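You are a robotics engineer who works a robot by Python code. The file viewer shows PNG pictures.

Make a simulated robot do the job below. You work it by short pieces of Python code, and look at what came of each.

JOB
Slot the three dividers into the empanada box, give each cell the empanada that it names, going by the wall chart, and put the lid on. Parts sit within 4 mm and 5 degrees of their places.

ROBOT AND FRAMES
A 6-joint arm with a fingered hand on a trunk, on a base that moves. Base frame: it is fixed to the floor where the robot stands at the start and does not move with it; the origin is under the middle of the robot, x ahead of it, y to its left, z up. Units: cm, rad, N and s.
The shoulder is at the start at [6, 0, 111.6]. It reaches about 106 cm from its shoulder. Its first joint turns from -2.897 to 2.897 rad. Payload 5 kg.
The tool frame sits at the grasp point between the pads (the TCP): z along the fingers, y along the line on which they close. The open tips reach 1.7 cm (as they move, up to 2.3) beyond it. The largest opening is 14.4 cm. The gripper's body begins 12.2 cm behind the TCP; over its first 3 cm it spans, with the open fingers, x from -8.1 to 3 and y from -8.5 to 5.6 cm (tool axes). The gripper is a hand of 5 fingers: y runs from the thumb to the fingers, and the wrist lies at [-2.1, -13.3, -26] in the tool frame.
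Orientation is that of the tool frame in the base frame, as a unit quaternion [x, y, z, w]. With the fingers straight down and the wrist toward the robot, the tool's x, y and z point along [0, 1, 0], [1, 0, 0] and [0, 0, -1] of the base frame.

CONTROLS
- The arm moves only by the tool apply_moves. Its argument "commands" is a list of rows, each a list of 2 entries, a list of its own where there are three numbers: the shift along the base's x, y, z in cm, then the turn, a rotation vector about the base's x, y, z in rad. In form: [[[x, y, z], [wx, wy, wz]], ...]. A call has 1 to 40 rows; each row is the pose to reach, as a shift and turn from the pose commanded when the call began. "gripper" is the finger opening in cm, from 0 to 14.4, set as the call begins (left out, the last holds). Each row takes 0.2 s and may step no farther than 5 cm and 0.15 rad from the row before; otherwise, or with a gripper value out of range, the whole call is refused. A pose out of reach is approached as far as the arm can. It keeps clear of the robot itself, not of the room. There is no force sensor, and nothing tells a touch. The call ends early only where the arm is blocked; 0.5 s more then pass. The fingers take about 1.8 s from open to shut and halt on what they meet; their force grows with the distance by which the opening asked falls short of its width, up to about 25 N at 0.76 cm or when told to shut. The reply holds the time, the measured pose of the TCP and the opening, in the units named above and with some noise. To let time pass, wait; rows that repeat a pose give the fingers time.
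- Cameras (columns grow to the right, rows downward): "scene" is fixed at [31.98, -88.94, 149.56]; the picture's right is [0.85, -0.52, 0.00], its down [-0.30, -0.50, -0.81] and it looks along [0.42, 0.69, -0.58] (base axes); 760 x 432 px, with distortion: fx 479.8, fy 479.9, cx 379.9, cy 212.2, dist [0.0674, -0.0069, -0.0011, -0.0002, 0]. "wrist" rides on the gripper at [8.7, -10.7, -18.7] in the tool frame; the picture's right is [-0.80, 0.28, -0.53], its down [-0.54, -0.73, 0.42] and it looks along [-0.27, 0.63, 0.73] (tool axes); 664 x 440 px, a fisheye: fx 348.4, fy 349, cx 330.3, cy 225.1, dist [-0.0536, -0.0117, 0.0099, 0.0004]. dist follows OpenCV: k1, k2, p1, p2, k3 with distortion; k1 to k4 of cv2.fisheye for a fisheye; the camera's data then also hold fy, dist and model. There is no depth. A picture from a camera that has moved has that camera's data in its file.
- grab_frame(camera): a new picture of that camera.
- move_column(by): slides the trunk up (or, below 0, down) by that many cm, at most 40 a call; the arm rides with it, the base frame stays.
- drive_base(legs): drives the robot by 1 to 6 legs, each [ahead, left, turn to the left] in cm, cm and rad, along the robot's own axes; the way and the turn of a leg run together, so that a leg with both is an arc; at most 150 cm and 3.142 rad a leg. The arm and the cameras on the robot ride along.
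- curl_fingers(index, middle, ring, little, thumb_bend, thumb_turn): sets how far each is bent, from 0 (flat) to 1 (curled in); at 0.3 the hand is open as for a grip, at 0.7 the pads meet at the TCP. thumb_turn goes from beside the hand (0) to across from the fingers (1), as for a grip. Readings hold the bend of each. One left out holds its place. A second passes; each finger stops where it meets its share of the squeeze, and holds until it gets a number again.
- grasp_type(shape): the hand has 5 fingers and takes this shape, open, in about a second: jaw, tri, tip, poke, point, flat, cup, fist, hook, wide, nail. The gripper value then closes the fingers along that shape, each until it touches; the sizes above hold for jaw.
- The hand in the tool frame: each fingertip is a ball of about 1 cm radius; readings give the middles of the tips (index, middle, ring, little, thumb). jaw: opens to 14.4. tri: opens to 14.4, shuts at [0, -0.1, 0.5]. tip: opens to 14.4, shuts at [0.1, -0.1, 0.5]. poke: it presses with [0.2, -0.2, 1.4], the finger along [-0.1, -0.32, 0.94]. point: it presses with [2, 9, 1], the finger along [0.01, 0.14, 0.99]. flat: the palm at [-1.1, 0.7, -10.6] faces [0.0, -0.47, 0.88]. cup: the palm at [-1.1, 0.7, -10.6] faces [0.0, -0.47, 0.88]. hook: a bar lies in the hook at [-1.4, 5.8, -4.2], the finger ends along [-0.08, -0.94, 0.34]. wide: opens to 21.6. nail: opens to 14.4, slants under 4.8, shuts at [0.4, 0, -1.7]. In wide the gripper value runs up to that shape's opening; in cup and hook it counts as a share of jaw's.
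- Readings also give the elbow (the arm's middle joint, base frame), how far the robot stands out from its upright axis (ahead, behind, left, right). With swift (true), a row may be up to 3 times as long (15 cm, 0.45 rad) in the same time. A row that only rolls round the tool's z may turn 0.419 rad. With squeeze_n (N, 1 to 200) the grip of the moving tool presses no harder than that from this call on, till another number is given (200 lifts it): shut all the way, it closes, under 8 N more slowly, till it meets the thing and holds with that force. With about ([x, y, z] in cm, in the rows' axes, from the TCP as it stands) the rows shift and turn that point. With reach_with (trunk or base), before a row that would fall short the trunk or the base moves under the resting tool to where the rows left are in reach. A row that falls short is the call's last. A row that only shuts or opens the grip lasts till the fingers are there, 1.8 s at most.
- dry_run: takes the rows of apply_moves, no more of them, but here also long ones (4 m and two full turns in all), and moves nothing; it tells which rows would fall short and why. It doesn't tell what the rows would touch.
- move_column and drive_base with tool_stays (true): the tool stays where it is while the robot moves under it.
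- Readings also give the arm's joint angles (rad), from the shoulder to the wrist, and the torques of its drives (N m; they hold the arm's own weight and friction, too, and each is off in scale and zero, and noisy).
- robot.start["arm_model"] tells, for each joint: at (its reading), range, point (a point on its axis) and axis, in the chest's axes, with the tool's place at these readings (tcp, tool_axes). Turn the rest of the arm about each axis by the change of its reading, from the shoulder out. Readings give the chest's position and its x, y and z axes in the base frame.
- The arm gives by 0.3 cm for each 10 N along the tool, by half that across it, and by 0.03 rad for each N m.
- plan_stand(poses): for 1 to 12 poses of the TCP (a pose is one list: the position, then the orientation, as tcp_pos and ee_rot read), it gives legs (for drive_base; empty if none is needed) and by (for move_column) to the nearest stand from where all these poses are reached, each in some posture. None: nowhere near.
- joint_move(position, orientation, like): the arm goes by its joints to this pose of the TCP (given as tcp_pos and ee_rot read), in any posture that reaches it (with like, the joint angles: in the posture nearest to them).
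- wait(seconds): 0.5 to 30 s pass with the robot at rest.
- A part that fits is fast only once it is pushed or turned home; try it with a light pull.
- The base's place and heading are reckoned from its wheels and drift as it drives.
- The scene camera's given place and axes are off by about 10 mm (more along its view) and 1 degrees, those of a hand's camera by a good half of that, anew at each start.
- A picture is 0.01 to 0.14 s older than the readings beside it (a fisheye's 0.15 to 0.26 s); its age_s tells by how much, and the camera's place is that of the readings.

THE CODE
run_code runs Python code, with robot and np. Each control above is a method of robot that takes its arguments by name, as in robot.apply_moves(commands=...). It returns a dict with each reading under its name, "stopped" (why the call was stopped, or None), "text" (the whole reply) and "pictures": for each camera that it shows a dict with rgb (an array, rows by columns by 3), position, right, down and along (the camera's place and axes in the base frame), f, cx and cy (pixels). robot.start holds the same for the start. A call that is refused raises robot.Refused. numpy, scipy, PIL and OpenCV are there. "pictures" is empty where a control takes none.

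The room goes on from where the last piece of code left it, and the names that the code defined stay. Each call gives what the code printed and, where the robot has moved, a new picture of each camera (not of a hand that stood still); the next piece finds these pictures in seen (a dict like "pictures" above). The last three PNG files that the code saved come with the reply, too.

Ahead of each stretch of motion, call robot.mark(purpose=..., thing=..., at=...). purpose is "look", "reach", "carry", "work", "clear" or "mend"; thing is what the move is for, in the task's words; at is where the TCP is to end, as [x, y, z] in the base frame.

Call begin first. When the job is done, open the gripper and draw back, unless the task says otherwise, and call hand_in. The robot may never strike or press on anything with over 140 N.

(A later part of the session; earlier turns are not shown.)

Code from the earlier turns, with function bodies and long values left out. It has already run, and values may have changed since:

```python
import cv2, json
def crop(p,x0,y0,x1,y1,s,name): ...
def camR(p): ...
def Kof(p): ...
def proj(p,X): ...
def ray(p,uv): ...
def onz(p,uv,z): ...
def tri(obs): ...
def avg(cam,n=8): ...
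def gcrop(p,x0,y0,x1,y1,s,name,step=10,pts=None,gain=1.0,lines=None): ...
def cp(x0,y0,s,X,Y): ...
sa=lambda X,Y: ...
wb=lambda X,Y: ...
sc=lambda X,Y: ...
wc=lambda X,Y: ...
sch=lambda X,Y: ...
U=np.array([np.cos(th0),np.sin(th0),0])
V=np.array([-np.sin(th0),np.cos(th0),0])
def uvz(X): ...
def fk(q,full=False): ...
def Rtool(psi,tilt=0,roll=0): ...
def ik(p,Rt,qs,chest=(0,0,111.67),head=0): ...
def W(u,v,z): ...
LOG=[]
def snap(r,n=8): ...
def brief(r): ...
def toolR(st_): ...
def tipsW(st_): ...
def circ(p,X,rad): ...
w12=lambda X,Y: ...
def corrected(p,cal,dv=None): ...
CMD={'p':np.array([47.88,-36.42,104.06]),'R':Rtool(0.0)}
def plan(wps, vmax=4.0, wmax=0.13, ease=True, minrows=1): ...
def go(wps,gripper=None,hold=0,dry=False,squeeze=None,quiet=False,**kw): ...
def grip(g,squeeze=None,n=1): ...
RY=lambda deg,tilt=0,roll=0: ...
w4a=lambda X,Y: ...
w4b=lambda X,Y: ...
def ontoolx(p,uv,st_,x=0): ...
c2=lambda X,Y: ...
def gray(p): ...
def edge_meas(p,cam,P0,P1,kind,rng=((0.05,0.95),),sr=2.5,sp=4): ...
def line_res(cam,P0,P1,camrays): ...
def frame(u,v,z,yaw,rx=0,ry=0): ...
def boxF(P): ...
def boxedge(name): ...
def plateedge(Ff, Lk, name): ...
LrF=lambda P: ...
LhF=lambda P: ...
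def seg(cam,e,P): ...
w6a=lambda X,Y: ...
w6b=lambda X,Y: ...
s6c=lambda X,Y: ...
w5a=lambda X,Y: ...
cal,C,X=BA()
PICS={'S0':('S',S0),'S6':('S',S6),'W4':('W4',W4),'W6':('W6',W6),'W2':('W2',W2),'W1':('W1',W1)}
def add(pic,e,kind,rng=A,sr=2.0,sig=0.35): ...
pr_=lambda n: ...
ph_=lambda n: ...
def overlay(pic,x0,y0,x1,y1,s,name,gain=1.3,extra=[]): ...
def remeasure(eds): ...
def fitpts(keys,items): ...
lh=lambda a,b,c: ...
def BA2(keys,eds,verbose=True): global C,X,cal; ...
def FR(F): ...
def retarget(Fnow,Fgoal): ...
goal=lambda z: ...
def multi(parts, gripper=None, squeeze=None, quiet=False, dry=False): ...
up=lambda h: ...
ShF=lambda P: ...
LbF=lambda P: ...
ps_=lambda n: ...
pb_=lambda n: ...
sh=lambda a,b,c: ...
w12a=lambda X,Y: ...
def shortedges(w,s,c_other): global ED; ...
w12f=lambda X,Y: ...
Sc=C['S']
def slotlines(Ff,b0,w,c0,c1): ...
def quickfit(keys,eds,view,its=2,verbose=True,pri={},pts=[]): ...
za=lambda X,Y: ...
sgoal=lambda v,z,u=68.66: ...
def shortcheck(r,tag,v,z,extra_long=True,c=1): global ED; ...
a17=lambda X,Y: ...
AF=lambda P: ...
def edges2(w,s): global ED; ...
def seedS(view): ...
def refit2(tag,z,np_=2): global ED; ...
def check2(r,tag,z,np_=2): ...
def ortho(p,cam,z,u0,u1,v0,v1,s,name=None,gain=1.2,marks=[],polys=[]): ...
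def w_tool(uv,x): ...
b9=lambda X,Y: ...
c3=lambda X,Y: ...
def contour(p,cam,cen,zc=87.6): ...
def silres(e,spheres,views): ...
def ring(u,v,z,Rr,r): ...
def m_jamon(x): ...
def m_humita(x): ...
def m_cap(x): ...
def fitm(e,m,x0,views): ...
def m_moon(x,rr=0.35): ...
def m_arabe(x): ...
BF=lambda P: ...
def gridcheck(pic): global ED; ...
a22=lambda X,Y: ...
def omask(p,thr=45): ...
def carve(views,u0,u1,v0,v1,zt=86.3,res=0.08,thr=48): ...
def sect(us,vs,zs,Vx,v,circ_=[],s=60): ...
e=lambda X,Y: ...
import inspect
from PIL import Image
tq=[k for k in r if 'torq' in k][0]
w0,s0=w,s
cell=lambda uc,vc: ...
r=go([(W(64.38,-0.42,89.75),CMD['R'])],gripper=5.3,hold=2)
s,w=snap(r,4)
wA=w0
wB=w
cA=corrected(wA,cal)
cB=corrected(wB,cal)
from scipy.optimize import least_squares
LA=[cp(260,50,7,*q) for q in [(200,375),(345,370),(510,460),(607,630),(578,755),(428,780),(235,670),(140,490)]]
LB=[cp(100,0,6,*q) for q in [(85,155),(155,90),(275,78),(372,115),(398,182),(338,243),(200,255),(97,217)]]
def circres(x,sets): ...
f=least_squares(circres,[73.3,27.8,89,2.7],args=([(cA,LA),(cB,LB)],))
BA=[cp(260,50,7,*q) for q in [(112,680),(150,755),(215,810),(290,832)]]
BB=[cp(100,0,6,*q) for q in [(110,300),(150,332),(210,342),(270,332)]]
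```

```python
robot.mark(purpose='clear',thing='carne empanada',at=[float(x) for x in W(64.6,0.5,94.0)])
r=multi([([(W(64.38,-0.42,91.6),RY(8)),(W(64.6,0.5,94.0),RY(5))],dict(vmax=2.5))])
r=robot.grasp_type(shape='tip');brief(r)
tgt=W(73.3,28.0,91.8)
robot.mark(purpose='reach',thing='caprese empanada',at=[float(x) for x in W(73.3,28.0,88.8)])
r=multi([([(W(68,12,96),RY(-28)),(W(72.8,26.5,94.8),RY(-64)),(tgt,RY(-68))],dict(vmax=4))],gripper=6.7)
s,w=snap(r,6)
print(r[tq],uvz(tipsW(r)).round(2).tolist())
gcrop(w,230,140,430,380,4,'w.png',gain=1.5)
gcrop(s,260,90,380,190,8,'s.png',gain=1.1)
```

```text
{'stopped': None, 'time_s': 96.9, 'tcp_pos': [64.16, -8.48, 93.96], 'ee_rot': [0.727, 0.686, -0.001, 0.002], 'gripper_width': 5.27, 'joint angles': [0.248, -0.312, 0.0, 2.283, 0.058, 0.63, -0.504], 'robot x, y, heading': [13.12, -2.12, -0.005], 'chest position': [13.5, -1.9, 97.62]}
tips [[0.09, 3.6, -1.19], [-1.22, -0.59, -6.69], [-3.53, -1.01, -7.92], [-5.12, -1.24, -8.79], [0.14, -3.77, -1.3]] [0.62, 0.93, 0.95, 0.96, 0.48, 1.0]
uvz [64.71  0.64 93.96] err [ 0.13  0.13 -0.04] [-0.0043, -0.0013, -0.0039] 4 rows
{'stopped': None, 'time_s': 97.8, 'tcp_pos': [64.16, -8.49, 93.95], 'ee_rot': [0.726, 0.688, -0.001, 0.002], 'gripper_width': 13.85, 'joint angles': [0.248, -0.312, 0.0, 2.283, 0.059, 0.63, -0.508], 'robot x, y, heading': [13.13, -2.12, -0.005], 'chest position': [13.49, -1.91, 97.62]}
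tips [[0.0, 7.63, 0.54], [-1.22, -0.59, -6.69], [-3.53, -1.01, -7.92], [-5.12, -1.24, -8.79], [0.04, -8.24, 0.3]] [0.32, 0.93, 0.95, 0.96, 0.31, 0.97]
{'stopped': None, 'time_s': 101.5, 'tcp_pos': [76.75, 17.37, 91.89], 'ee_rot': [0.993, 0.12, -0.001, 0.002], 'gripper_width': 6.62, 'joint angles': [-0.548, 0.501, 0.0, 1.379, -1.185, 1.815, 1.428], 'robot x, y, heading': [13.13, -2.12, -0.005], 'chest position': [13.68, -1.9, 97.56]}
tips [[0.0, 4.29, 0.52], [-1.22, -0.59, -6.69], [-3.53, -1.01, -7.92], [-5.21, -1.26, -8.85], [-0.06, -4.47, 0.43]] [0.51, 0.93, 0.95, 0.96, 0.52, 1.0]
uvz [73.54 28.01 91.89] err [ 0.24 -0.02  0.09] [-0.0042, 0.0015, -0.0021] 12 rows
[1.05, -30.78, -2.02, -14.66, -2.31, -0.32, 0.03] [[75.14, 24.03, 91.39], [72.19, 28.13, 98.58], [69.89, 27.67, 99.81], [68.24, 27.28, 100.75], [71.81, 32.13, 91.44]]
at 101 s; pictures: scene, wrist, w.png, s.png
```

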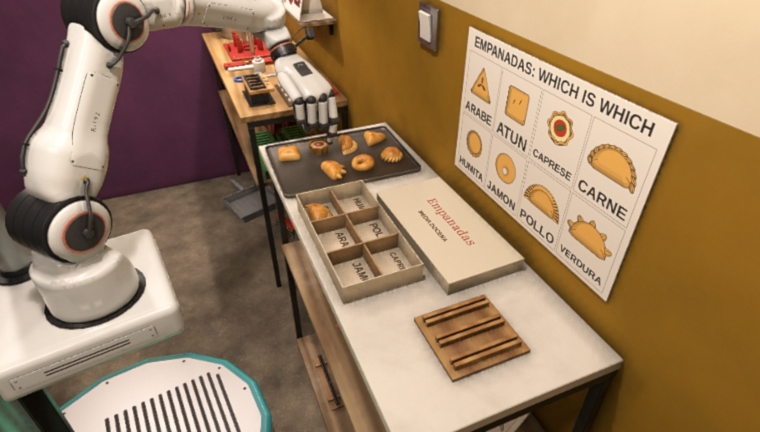

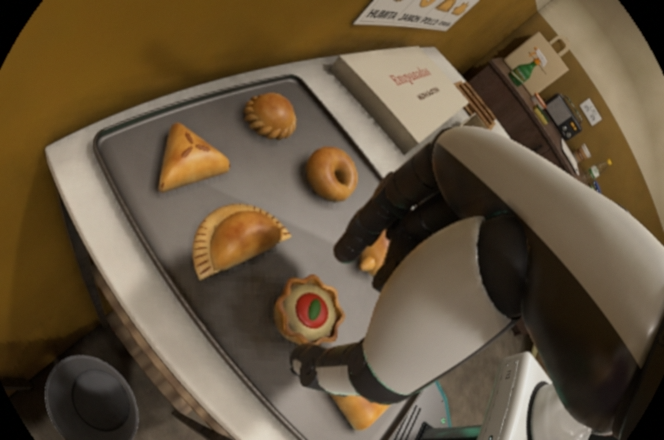

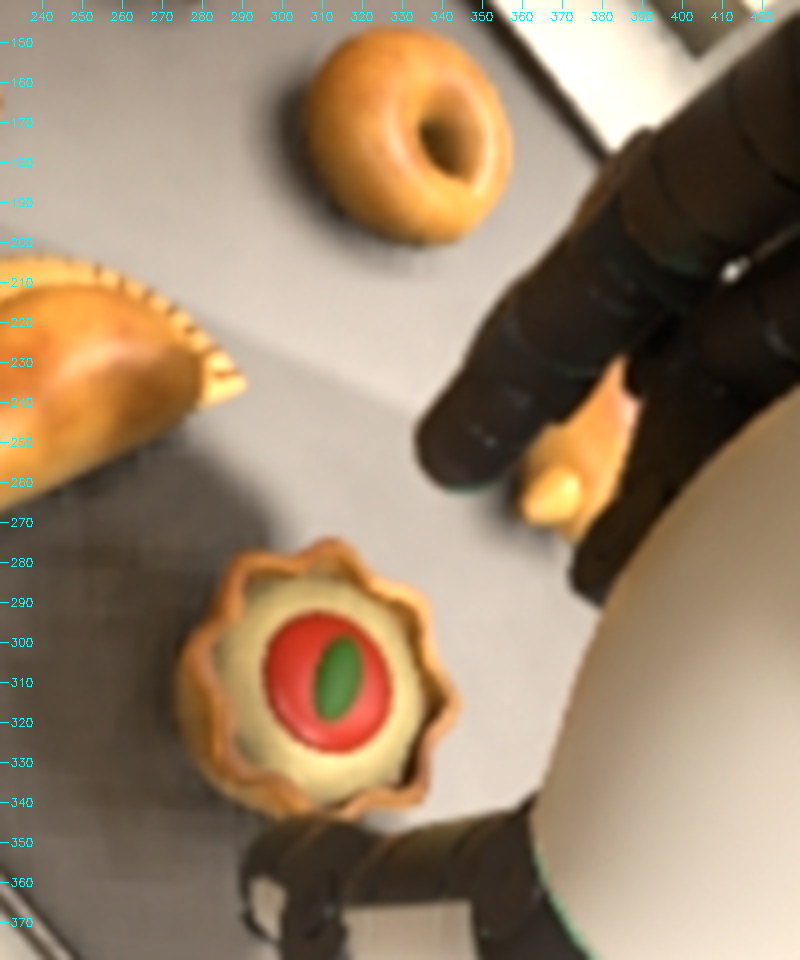

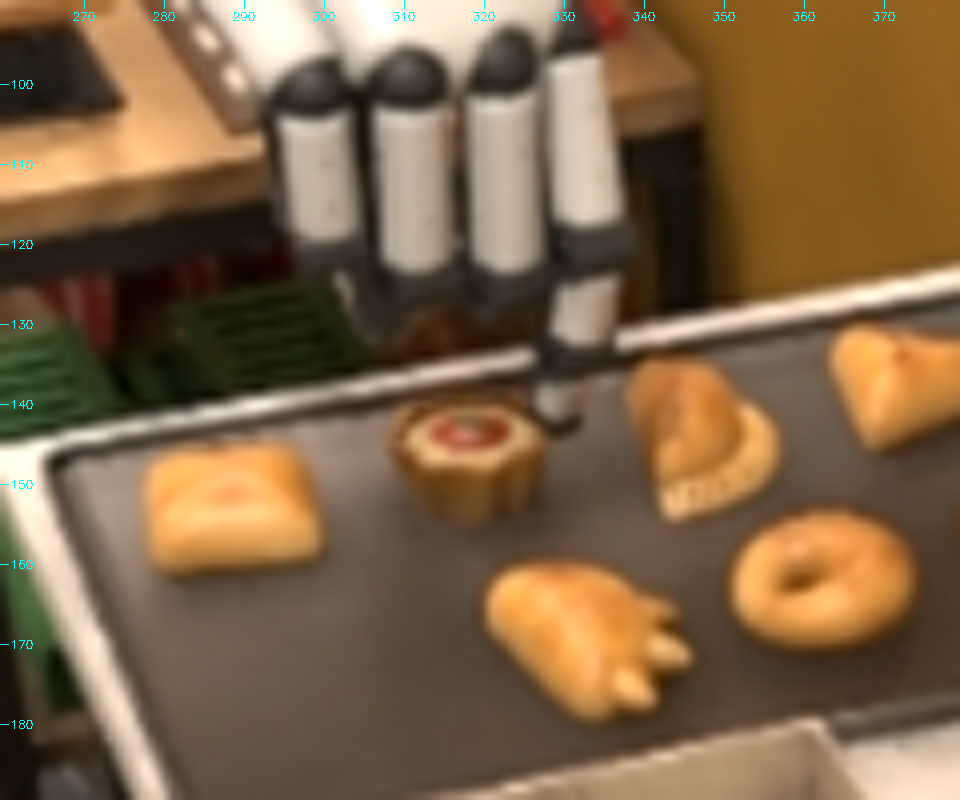

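```python
wC,sC=w,s;cC=corrected(wC,cal)
LC=[cp(230,140,4,*q) for q in [(332,538),(425,600),(461,705),(424,805),(236,555),(187,640),(222,762)]]
f=least_squares(circres,[73.3,27.8,89,2.7],args=([(cA,LA),(cB,LB),(cC,LC)],));print(f.x.round(2),np.round(f.fun,2))
for z in (88.85,89.1):
    g=least_squares(lambda x:circres([x[0],x[1],z,x[2]],[(cC,LC)]),[73.3,28,2.8]);print(z,g.x.round(2))
T=tipsW(r)
print(proj(cC,T[[0,4]]))
gcrop(wC,140,80,380,360,4,'a.png',gain=1.3,pts=proj(cC,T[[0,4]]))
ortho(wC,cC,86.7,74,96,11,35,45,'o.png',gain=1.3)
```

```text
[73.28 28.03 88.83  2.83] [-0.06 -0.14 -0.04 -0.07  0.06  0.09  0.08  0.02 -0.15  0.04  0.11  0.14  0.05  0.06 -0.13 -0.06 -0.11 -0.07  0.01  0.13 -0.03  0.05  0.01]
88.85 [73.22 28.11  2.84]
89.1 [73.27 28.27  2.8 ]
[[346.43 247.77]
 [308.92 356.9 ]]
at 101 s; pictures: a.png, o.png
```

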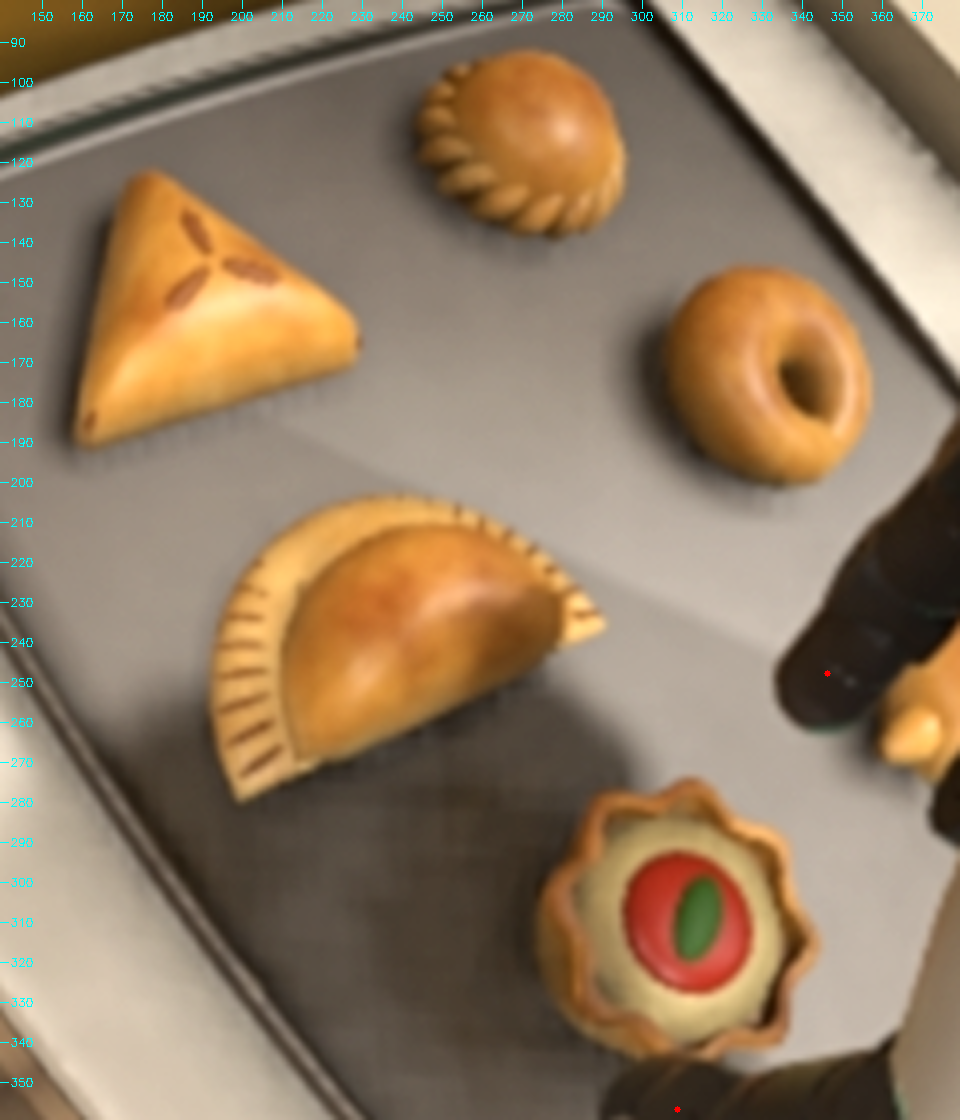

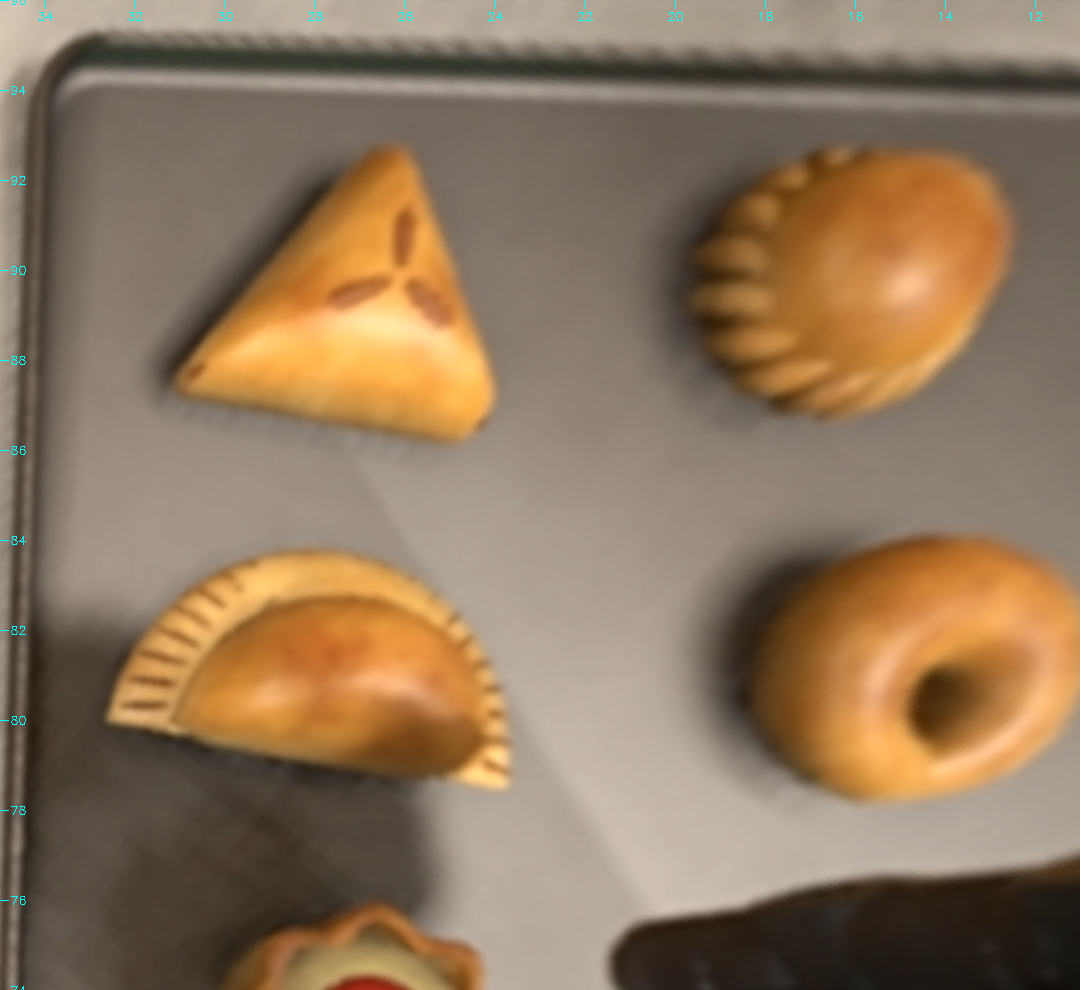

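```python
r=go([(W(73.13,28.03,88.6),RY(-68))],vmax=1.5)
T=uvz(tipsW(r));print(r[tq],T.round(2).tolist(),'mid',((T[0]+T[4])/2).round(2))
mid=(T[0]+T[4])/2
if np.hypot(mid[0]-73.27,mid[1]-28.05)<0.2:
    r=grip(0,squeeze=8)
    r=robot.wait(seconds=0.8);brief(r)
    print(r[tq],uvz(tipsW(r)).round(2).tolist())
s,w=snap(r,4)
gcrop(w,230,180,430,420,4,'w.png',gain=1.5)
gcrop(s,260,100,380,190,8,'s.png',gain=1.1)
```

```text
{'stopped': None, 'time_s': 102.7, 'tcp_pos': [76.55, 17.49, 88.54], 'ee_rot': [0.993, 0.119, 0.0, 0.001], 'gripper_width': 6.62, 'joint angles': [-0.553, 0.522, 0.0, 1.429, -1.152, 1.738, 1.508], 'robot x, y, heading': [13.13, -2.12, -0.005], 'chest position': [13.68, -1.9, 97.56]}
tips [[0.0, 4.29, 0.52], [-1.22, -0.59, -6.69], [-3.53, -1.01, -7.92], [-5.21, -1.26, -8.85], [-0.06, -4.47, 0.43]] [0.51, 0.93, 0.95, 0.96, 0.52, 1.0]
uvz [73.32 28.1  88.54] err [ 0.2   0.04 -0.06] [-0.002, -0.0002, -0.0041] 4 rows
[0.47, -31.32, -1.63, -14.17, -2.24, -0.27, 0.03] [[74.91, 24.12, 88.03], [71.97, 28.21, 95.23], [69.67, 27.75, 96.46], [68.01, 27.36, 97.39], [71.61, 32.23, 88.1]] mid [73.26 28.17 88.06]
{'stopped': None, 'time_s': 104.2, 'tcp_pos': [76.58, 17.5, 88.59], 'ee_rot': [0.993, 0.119, 0.0, 0.001], 'gripper_width': 4.96, 'joint angles': [-0.552, 0.522, 0.0, 1.428, -1.154, 1.74, 1.506], 'robot x, y, heading': [13.13, -2.12, -0.005], 'chest position': [13.68, -1.9, 97.56]}
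tips [[0.11, 3.41, 0.47], [-1.13, -0.48, -7.52], [-3.46, -0.95, -8.44], [-5.13, -1.0, -9.39], [0.05, -3.38, 0.34]] [0.57, 0.97, 0.98, 0.99, 0.56, 1.0]
{'stopped': None, 'time_s': 105.0, 'tcp_pos': [76.45, 17.5, 88.67], 'ee_rot': [0.993, 0.121, -0.001, 0.001], 'gripper_width': 4.88, 'joint angles': [-0.552, 0.522, 0.0, 1.428, -1.154, 1.74, 1.506], 'robot x, y, heading': [13.13, -2.12, -0.005], 'chest position': [13.68, -1.9, 97.56]}
tips [[0.11, 3.41, 0.47], [-1.2, -0.3, -8.33], [-3.61, -0.7, -9.17], [-5.2, -0.83, -9.99], [0.05, -3.38, 0.34]] [0.57, 1.0, 1.0, 1.0, 0.56, 1.0]
[0.89, -31.12, -2.06, -14.13, -2.26, -0.32, 0.08] [[74.6, 24.98, 88.21], [72.01, 27.95, 97.0], [69.63, 27.42, 97.85], [68.1, 26.94, 98.67], [72.0, 31.25, 88.32]]
at 105 s; pictures: scene, wrist, w.png, s.png
```

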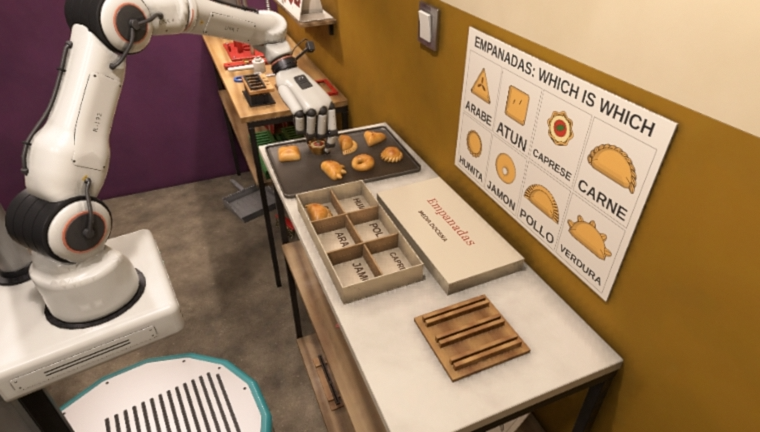

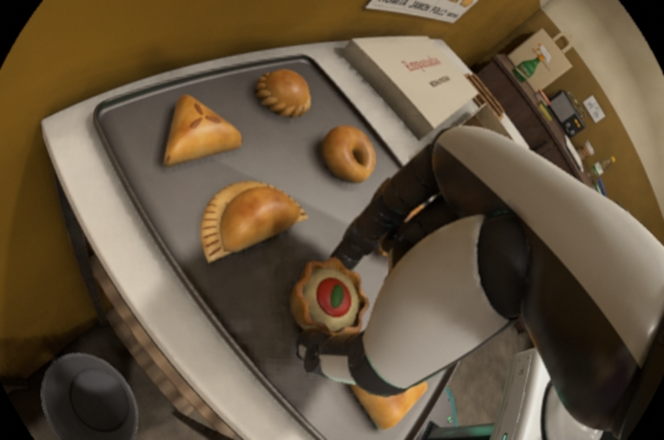

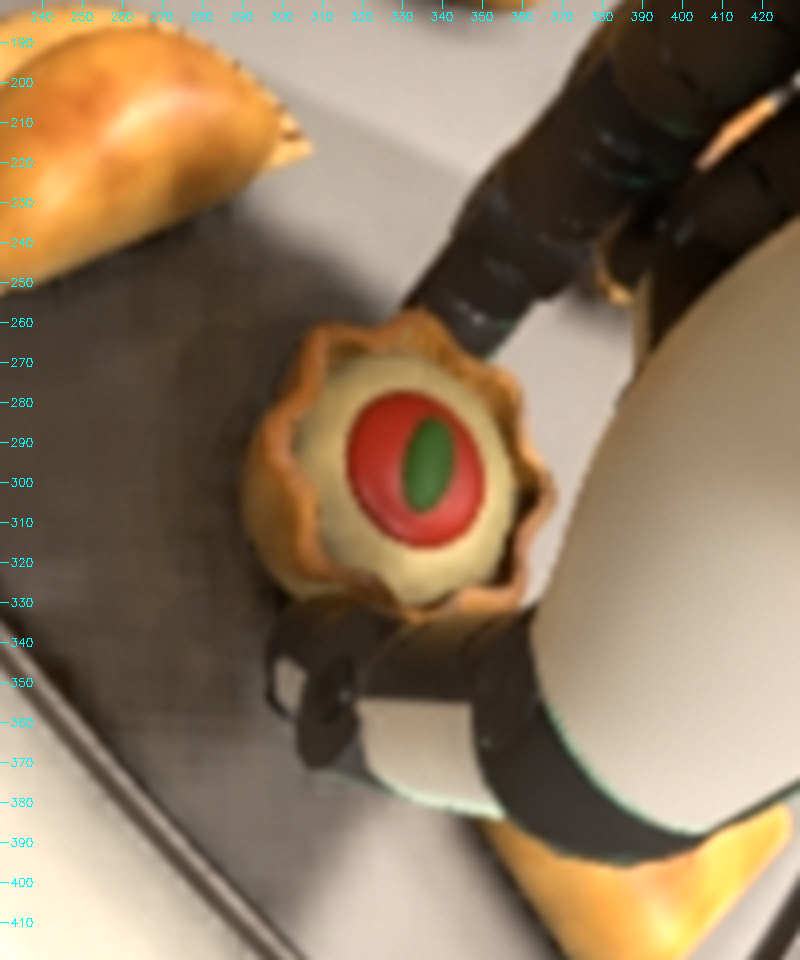

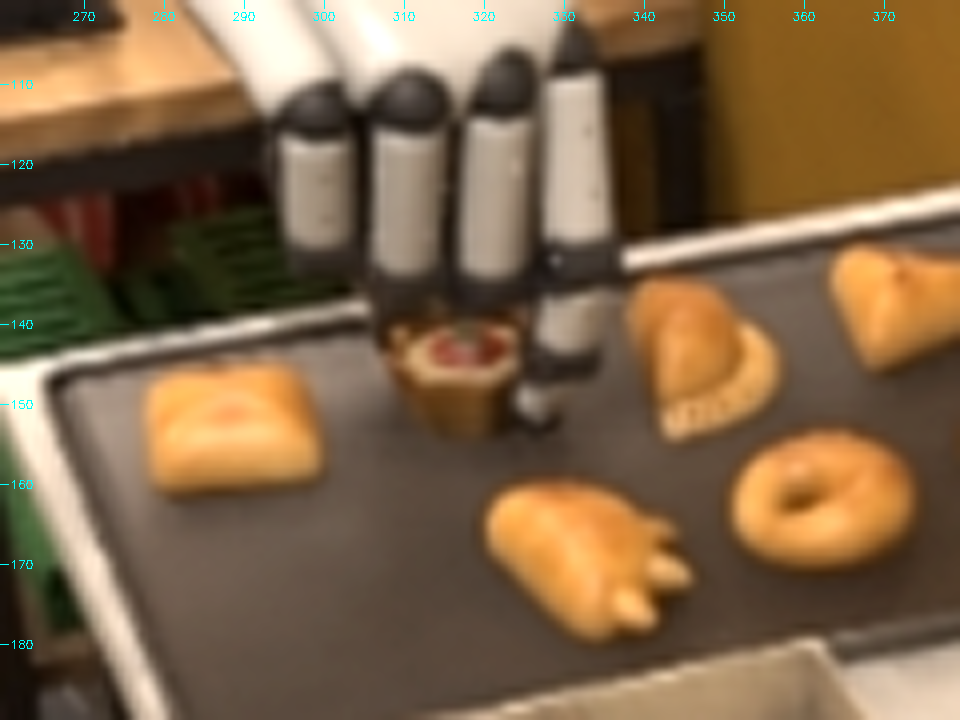

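```python
wD,sD=w,s
def held_shift(w1,w2,box):
    x0,y0,x1,y1=box
    def m(p):
        im=p['rgb'][y0:y1,x0:x1].astype(np.float32);return (im[...,0]-im[...,2])/(im[...,0]+im[...,2]+20)
    a,b=m(w1),m(w2);t=a[8:-8,8:-8]
    res=cv2.matchTemplate(b,t,cv2.TM_CCOEFF_NORMED);iy,ix=np.unravel_index(res.argmax(),res.shape)
    return ix-8,iy-8,float(res.max())
def lift(hs=(0.3,0.9,1.7,2.8,4.0)):
    r=robot.apply_moves(commands=[[[0,0,h],[0,0,0]] for h in hs]);CMD['p']=CMD['p']+np.array([0,0,hs[-1]]);brief(r);return r
tgt=W(72.3,-20.65,92.9)
robot.mark(purpose='carry',thing='caprese empanada',at=[float(x) for x in W(72.3,-20.65,89.9)])
r=lift()
w=avg('wrist',2)
hs=held_shift(wD,w,(295,255,370,335));print(hs)
if abs(hs[0])<=3 and abs(hs[1])<=3 and hs[2]>0.7 and r['gripper_width']>4.4:
    r=multi([([(W(73.0,24,94.2),RY(-67)),(W(72.4,-16,94.4),RY(-57)),(tgt,RY(-56))],dict(vmax=3.6))])
s,w=snap(r,6)
print(r[tq],uvz(tipsW(r)).round(2).tolist())
gcrop(w,230,180,430,420,4,'w.png',gain=1.5)
gcrop(s,330,190,450,300,8,'s.png',gain=1.1)
```

```text
{'stopped': None, 'time_s': 106.5, 'tcp_pos': [76.35, 17.52, 92.71], 'ee_rot': [0.993, 0.121, 0.0, 0.002], 'gripper_width': 4.88, 'joint angles': [-0.555, 0.489, 0.0, 1.377, -1.192, 1.834, 1.415], 'robot x, y, heading': [13.12, -2.12, -0.005], 'chest position': [13.68, -1.9, 97.55]}
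tips [[0.11, 3.41, 0.47], [-1.21, -0.31, -8.44], [-3.51, -0.63, -9.25], [-5.2, -0.83, -9.99], [0.05, -3.38, 0.34]] [0.57, 1.0, 1.0, 1.0, 0.56, 1.0]
(np.int64(0), np.int64(0), 0.9364829659461975)
{'stopped': None, 'time_s': 110.7, 'tcp_pos': [68.72, -30.68, 92.89], 'ee_rot': [0.975, 0.223, -0.001, 0.0], 'gripper_width': 4.88, 'joint angles': [0.403, 0.063, 0.0, 1.939, -0.857, 0.852, 0.888], 'robot x, y, heading': [13.12, -2.12, -0.005], 'chest position': [13.53, -2.05, 97.55]}
tips [[0.1, 3.28, 0.53], [-1.21, -0.31, -8.44], [-3.51, -0.63, -9.25], [-5.2, -0.83, -9.99], [0.05, -3.38, 0.34]] [0.57, 1.0, 1.0, 1.0, 0.56, 1.0]
uvz [ 72.36 -20.69  92.89] err [ 0.05 -0.05 -0.01] [-0.0004, 0.0019, -0.0023] 16 rows
[0.35, -22.84, -1.14, -16.71, -1.56, -1.42, 0.1] [[74.27, -23.36, 92.36], [71.2, -21.1, 101.33], [69.11, -22.12, 102.15], [67.6, -22.89, 102.89], [70.51, -17.86, 92.55]]
at 111 s; pictures: scene, wrist, w.png, s.png
```

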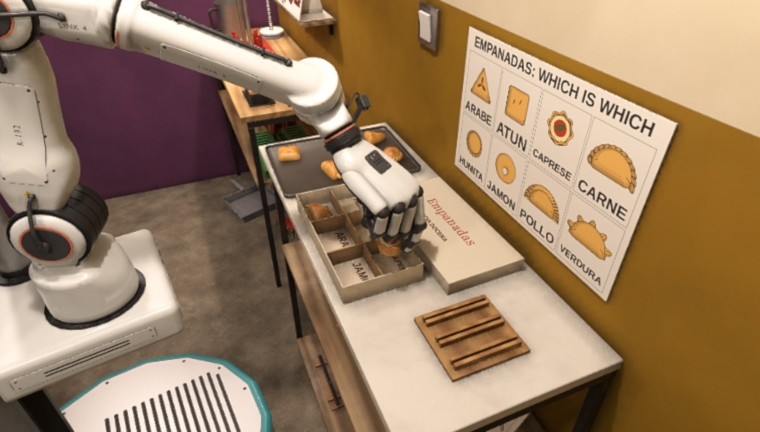

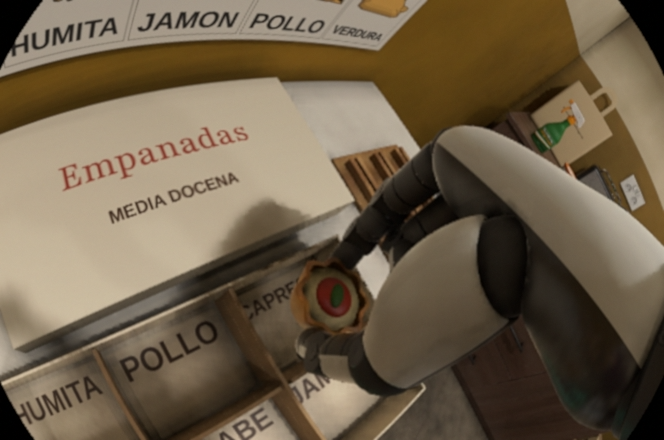

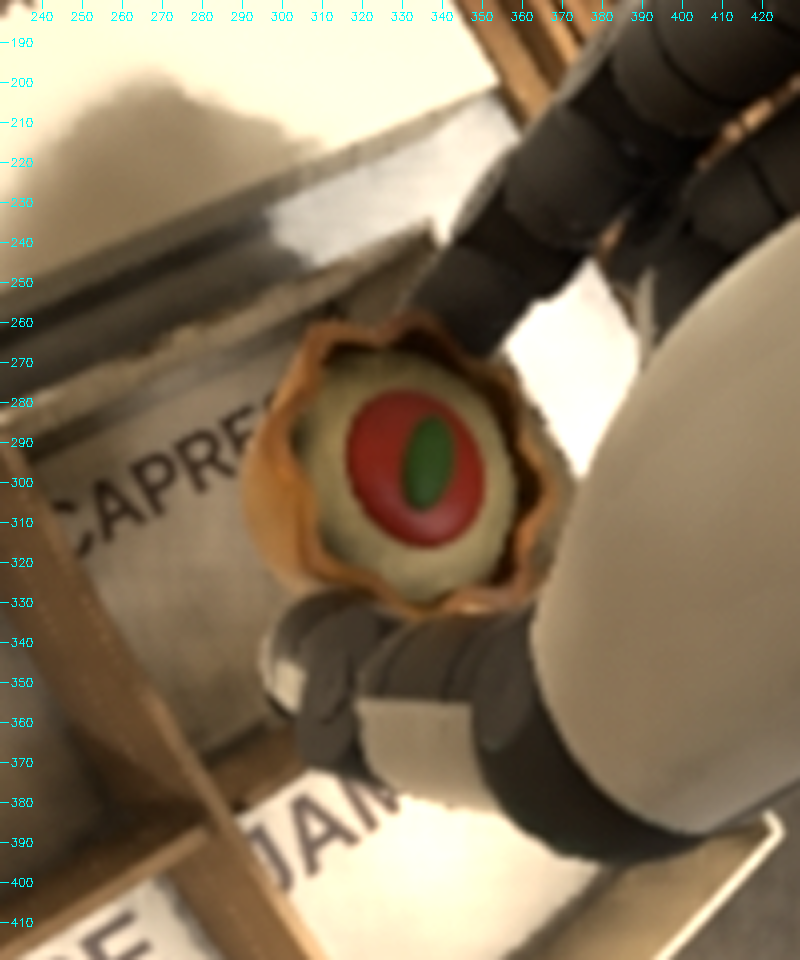

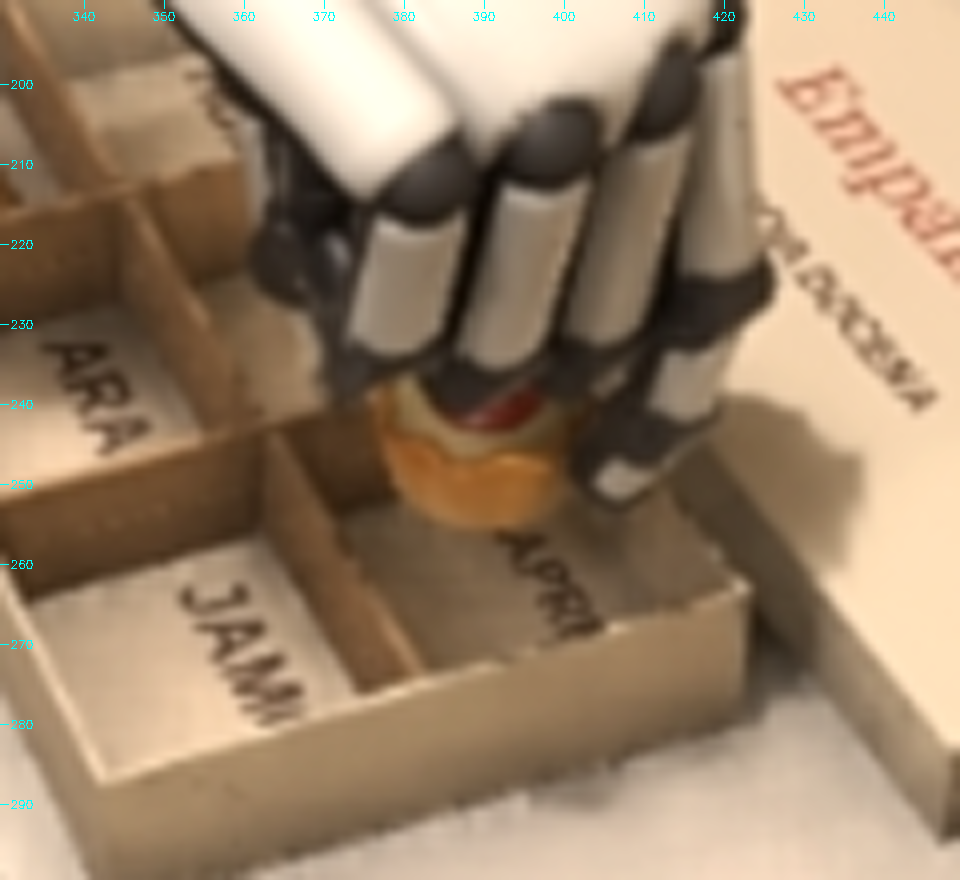

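```python
wE,sE=w,s
q_free=r[tq]
r=go([(W(72.33,-20.66,89.85),RY(-56))],vmax=1.2)
print(q_free,r[tq],uvz(tipsW(r)).round(2).tolist())
s1,w1=snap(r,3)
gcrop(s1,330,190,450,300,8,'s1.png',gain=1.1)
if abs(r['tcp_pos'][2]-89.85)<0.2:
    robot.mark(purpose='clear',thing='caprese empanada',at=[float(x) for x in CMD['p']])
    r=grip(5.65,n=3)
s,w=snap(r,4)
print(r[tq],uvz(tipsW(r)).round(2).tolist())
gcrop(w,230,180,430,420,4,'w.png',gain=1.5)
gcrop(s,330,190,450,300,8,'s.png',gain=1.1)
```

```text
{'stopped': None, 'time_s': 112.0, 'tcp_pos': [68.8, -30.61, 89.93], 'ee_rot': [0.975, 0.223, -0.001, -0.001], 'gripper_width': 4.88, 'joint angles': [0.401, 0.098, 0.0, 1.977, -0.892, 0.785, 0.977], 'robot x, y, heading': [13.13, -2.12, -0.005], 'chest position': [13.53, -2.06, 97.55]}
tips [[0.1, 3.28, 0.53], [-1.21, -0.31, -8.44], [-3.51, -0.63, -9.25], [-5.2, -0.83, -9.99], [0.05, -3.38, 0.34]] [0.57, 1.0, 1.0, 1.0, 0.56, 1.0]
uvz [ 72.43 -20.61  89.93] err [0.1  0.04 0.08] [0.0015, 0.0024, -0.0023] 5 rows
[0.35, -22.84, -1.14, -16.71, -1.56, -1.42, 0.1] [1.08, -23.78, -1.76, -16.06, -1.54, -1.47, 0.17] [[74.34, -23.28, 89.39], [71.27, -21.04, 98.37], [69.18, -22.05, 99.19], [67.67, -22.83, 99.93], [70.58, -17.78, 89.6]]
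{'stopped': None, 'time_s': 113.7, 'tcp_pos': [68.79, -30.61, 89.96], 'ee_rot': [0.975, 0.223, -0.001, -0.001], 'gripper_width': 5.68, 'joint angles': [0.401, 0.096, 0.0, 1.979, -0.892, 0.785, 0.977], 'robot x, y, heading': [13.13, -2.12, -0.005], 'chest position': [13.53, -2.06, 97.55]}
tips [[-0.03, 3.77, 0.56], [-1.25, -0.45, -6.83], [-3.48, -0.83, -8.27], [-5.18, -1.05, -9.04], [-0.01, -3.94, 0.34]] [0.54, 0.93, 0.97, 0.98, 0.54, 1.0]
[0.27, -22.81, -1.23, -15.92, -1.43, -1.28, 0.07] [[74.49, -23.76, 89.39], [71.15, -20.94, 96.79], [69.09, -21.87, 98.24], [67.55, -22.64, 99.01], [70.21, -17.35, 89.63]]
at 114 s; pictures: scene, wrist, s1.png, w.png, s.png
```

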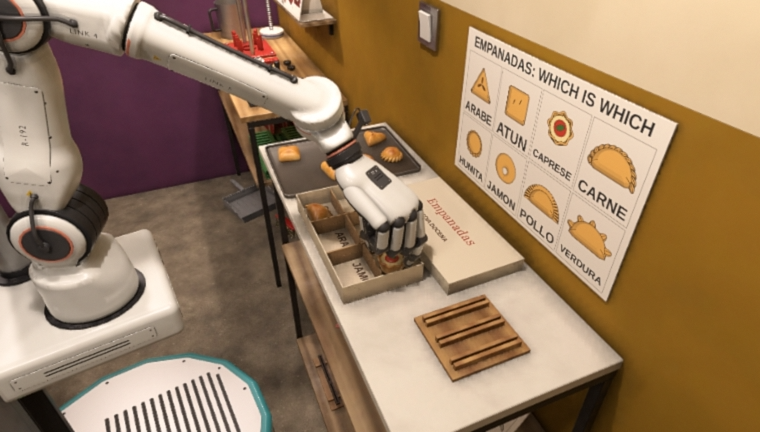

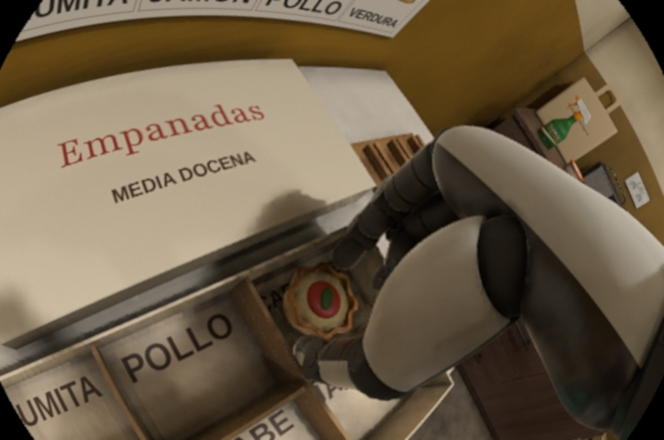

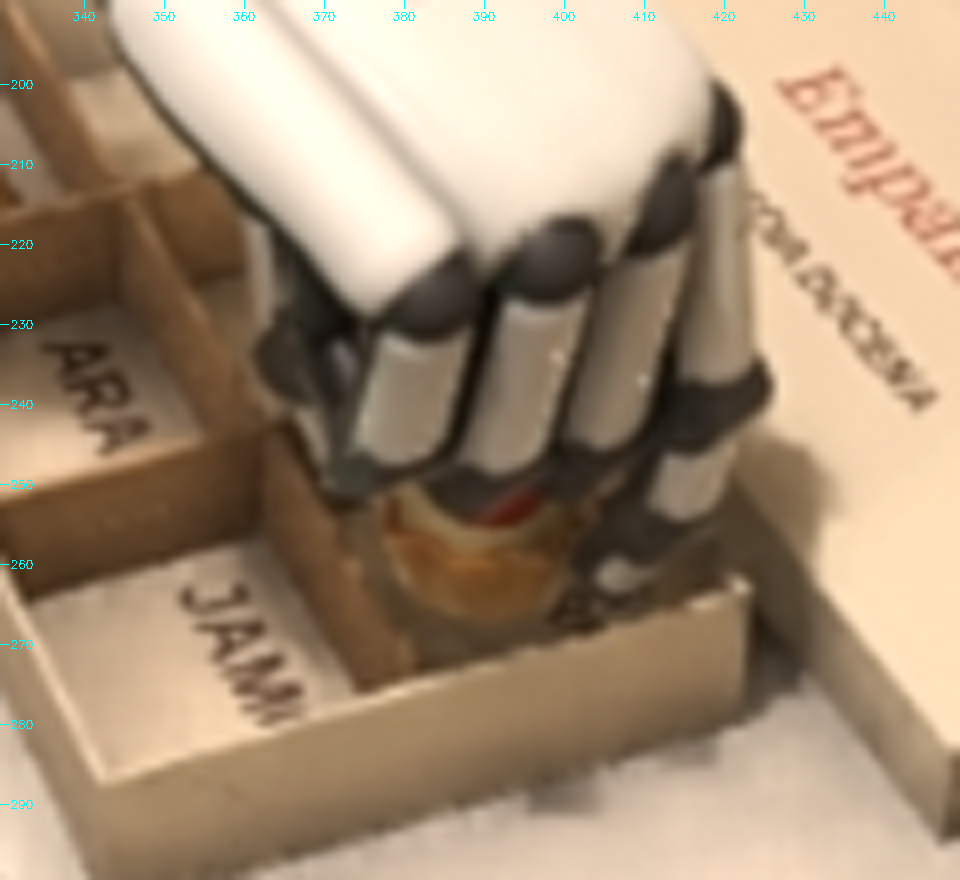

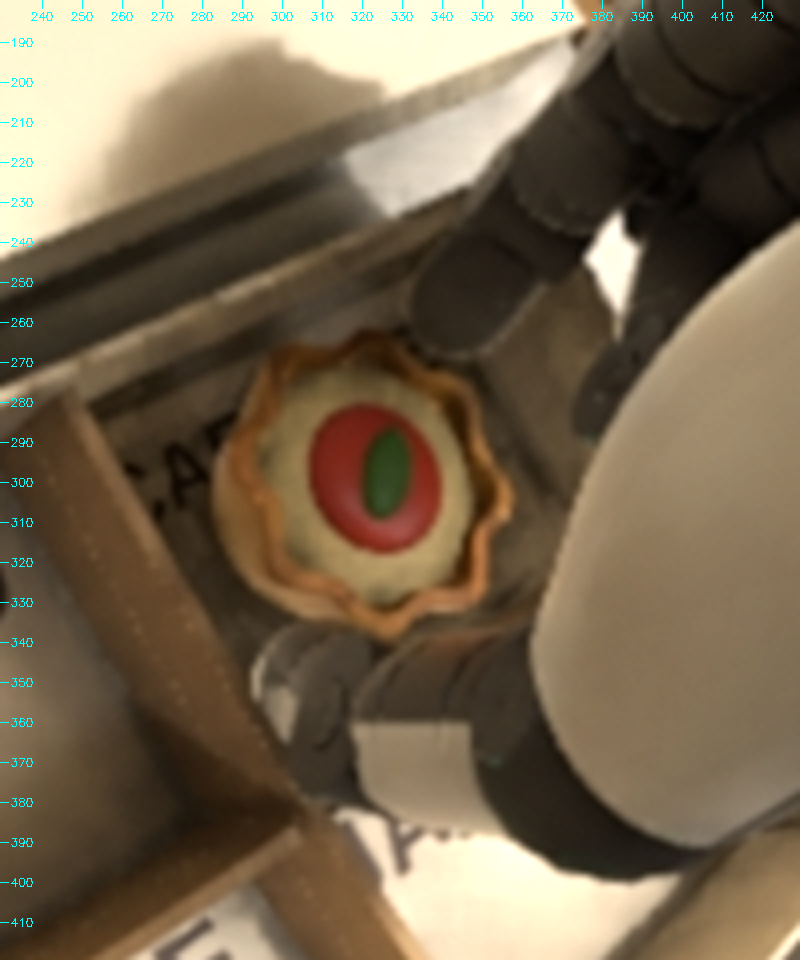

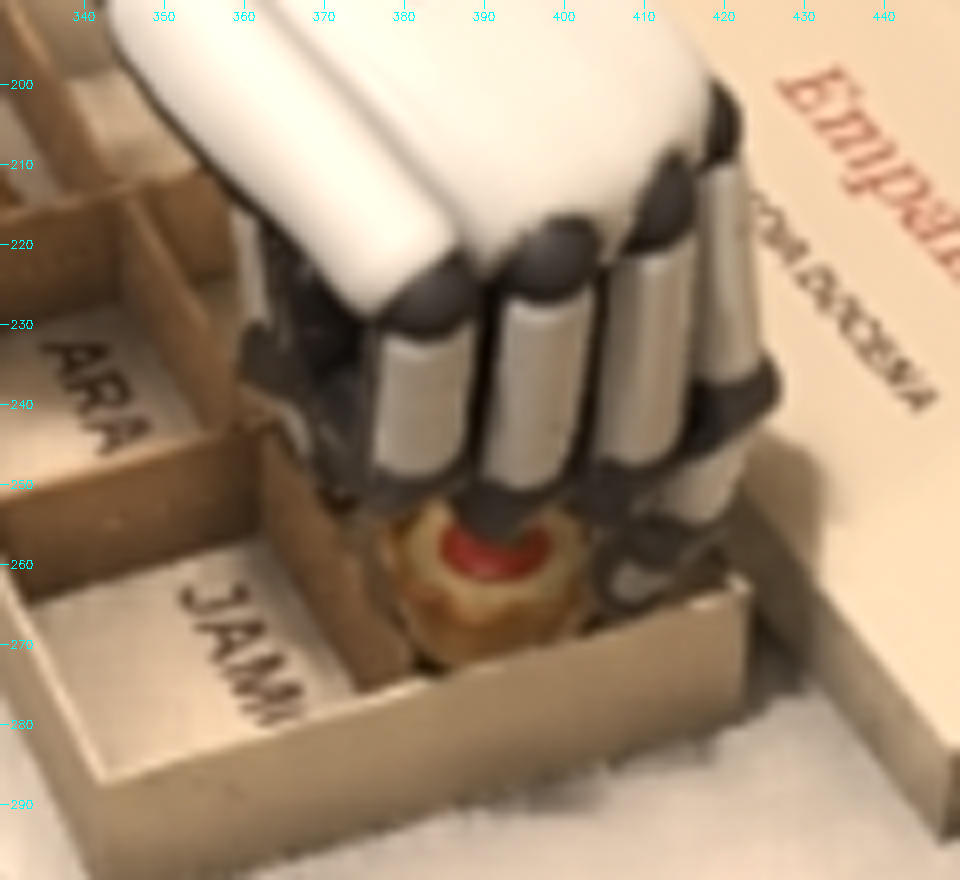

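```python
from scipy import ndimage as ndi
cD=corrected(wD,cal)
def outline(p,seed,half=45,thr=None,S=4):
    x,y=int(seed[0]),int(seed[1]);H_,W_=p['rgb'].shape[:2]
    x0,y0,x1,y1=max(0,x-half),max(0,y-half),min(W_,x+half),min(H_,y+half)
    im=p['rgb'][y0:y1,x0:x1].astype(np.float32);m=im[...,0]-im[...,2]
    m=cv2.resize(m,None,fx=S,fy=S,interpolation=cv2.INTER_CUBIC)
    t=thr or 55
    lab,n=ndi.label(ndi.binary_fill_holes(m>t));k=lab[(y-y0)*S,(x-x0)*S]
    c=max(cv2.findContours((lab==k).astype(np.uint8),cv2.RETR_EXTERNAL,cv2.CHAIN_APPROX_NONE)[0],key=len)[:,0]
    return (c+0.5)/S-0.5+np.array([x0,y0])
VW={'B':(wB,cB),'C':(wC,cC),'D':(wD,cD),'S':(sC,Sc)}
OUT={}
for k,(p_,c_) in VW.items():
    OUT[k]=outline(p_,proj(c_,W(81.1,15.8,88.5))[0],half=40 if k!='S' else 16,thr=60)[::8]
ph=np.linspace(0,2*np.pi,180,endpoint=False)
def torres(x,keys):
    Cc=W(x[0],x[1],x[2])+x[3]*(np.cos(ph)[:,None]*U+np.sin(ph)[:,None]*V);out=[]
    for k in keys:
        c_=VW[k][1];D=ray(c_,OUT[k]);Q=Cc-c_['position']
        dd=np.sqrt(np.maximum((Q**2).sum(1)[None]-(D@Q.T)**2,0)).min(1)
        out.append(dd-x[4])
    return np.concatenate(out)
for keys in ('BCDS','CDS','BCD'):
    f=least_squares(torres,[81.1,15.8,87.7,1.6,1.3],args=(keys,),loss='soft_l1',f_scale=0.05);print(keys,f.x.round(2),np.median(np.abs(f.fun)).round(3))
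ims=[]
for k,(p_,c_) in VW.items():
    q=proj(c_,W(81.1,15.8,87.7))[0].astype(int);h=40 if k!='S' else 16
    gcrop(p_,q[0]-h,q[1]-h,q[0]+h,q[1]+h,160//h,'t.png',step=0,lines=[OUT[k]]);ims.append(np.array(Image.open('t.png')))
Image.fromarray(np.hstack(ims)).save('t.png')
```

```text
BCDS [80.96 15.75 88.02  0.97  1.76] 0.179
CDS [80.98 15.65 87.78  1.5   1.25] 0.081
BCD [80.94 15.85 88.12  0.83  1.86] 0.198
at 114 s; pictures: t.png
```

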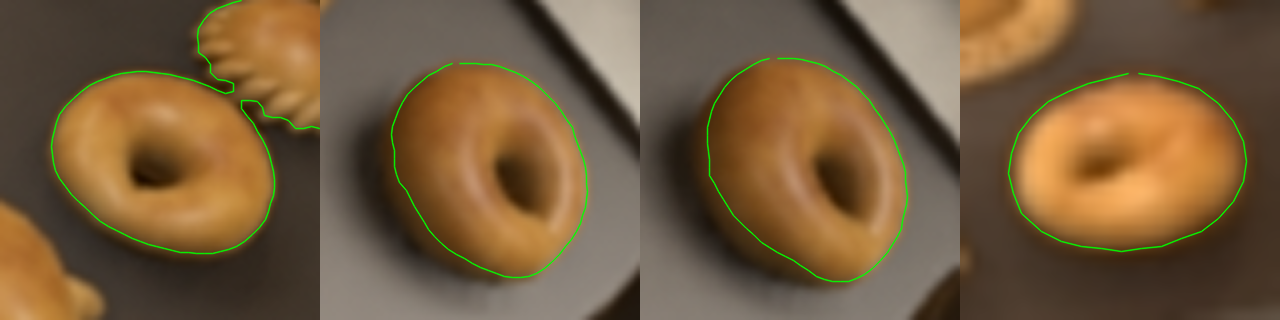

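```python
def refine(p,C,rng=4):
    im=p['rgb'].astype(np.float32);m=(im[...,0]-im[...,2]);cen=C.mean(0);out=[]
    ts=np.arange(-rng,rng+.01,0.1)
    for q in C:
        n=(q-cen)/np.linalg.norm(q-cen);P_=q+ts[:,None]*n
        y=ndi.map_coordinates(m,[P_[:,1],P_[:,0]],order=3,mode='nearest');g=-np.gradient(ndi.gaussian_filter1d(y,4,mode='nearest'))
        g=np.maximum(g-0.5*g.max(),0);out.append(q+n*(g@ts)/g.sum())
    return np.array(out)
for k,(p_,c_) in VW.items():
    q=proj(c_,W(81.0,15.75,87.7))[0]
    C_=outline(p_,proj(c_,W(81.1,15.8,88.5))[0],half=40 if k!='S' else 16,thr=50)[::8]
    if k=='B':
        h_=proj(c_,W(89.5,16.9,87.3))[0];C_=C_[np.linalg.norm(C_-h_,axis=1)>29]
    OUT[k]=refine(p_,C_,3 if k!='S' else 2)
for keys in ('BCDS','CDS','BCD'):
    f=least_squares(torres,[81.1,15.8,87.7,1.6,1.3],args=(keys,),loss='soft_l1',f_scale=0.05);print(keys,f.x.round(2),np.median(np.abs(f.fun)).round(3))
PICS['g1']=('S',s);gridcheck('g1')
```

```text
BCDS [81.   15.83 87.76  1.54  1.28] 0.076
CDS [81.01 15.8  87.73  1.37  1.39] 0.049
BCD [80.97 15.9  87.82  1.51  1.3 ] 0.063
{'bu': np.float64(68.675), 'bv': np.float64(-10.847), 'byaw': np.float64(-0.008), 'Av': np.float64(-5.721), 'Ayaw': np.float64(0.001), 'Az': np.float64(0.016), 'Bv': np.float64(-16.002), 'Byaw': np.float64(-0.036), 'Bz': np.float64(0.012), 'Lbu': np.float64(68.63), 'Lbyaw': np.float64(-0.016)}
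at 114 s; pictures: none, as the robot has not moved
```

```python
robot.mark(purpose='reach',thing='jamon empanada (ring)',at=[float(x) for x in W(81.0,15.83,88.3)])
r=multi([([(W(72.42,-20.72,92.4),RY(-56)),(W(73.5,-16,94.6),RY(-56)),(W(80.2,12.5,94.0),RY(-58)),(W(80.85,15.78,91.9),RY(-58))],dict(vmax=3.8))])
s,w=snap(r,6)
print(r[tq],uvz(tipsW(r)).round(2).tolist())
wF,sF=w,s;cF=corrected(wF,cal);VW['F']=(wF,cF)
C_=outline(wF,proj(cF,W(82.5,16.5,89))[0],half=60,thr=45)[::8];OUT['F']=refine(wF,C_,3)
gcrop(w,230,200,430,400,4,'w.png',gain=1.5,lines=[OUT['F']])
gcrop(s,280,160,440,310,6,'s.png',gain=1.1)
PICS['g2']=('S',s);gridcheck('g2')
```

```text
{'stopped': None, 'time_s': 117.4, 'tcp_pos': [82.24, 4.28, 92.05], 'ee_rot': [0.978, 0.208, 0.002, 0.0], 'gripper_width': 5.65, 'joint angles': [-0.305, 0.417, 0.0, 1.497, -1.108, 1.456, 1.279], 'robot x, y, heading': [13.13, -2.12, -0.005], 'chest position': [13.66, -1.91, 97.61]}
tips [[-0.03, 3.77, 0.56], [-1.2, -0.54, -6.68], [-3.48, -1.01, -7.87], [-5.24, -1.1, -8.76], [-0.01, -3.94, 0.34]] [0.54, 0.93, 0.95, 0.96, 0.54, 1.0]
uvz [80.82 15.83 92.05] err [-0.03  0.05  0.15] [0.0008, -0.0039, 0.002] 13 rows
[0.71, -30.16, -1.75, -15.16, -2.3, -0.82, 0.07] [[82.8, 12.62, 91.49], [79.49, 15.64, 98.72], [77.3, 14.82, 99.91], [75.76, 13.96, 100.79], [78.71, 19.16, 91.71]]
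{'bu': np.float64(68.681), 'bv': np.float64(-10.797), 'byaw': np.float64(-0.008), 'Av': np.float64(-5.597), 'Ayaw': np.float64(-0.0), 'Az': np.float64(-0.001), 'Bv': np.float64(-15.82), 'Byaw': np.float64(0.012), 'Bz': np.float64(0.021), 'Lbu': np.float64(68.696), 'Lbyaw': np.float64(-0.009)}
at 117 s; pictures: scene, wrist, w.png, s.png
```

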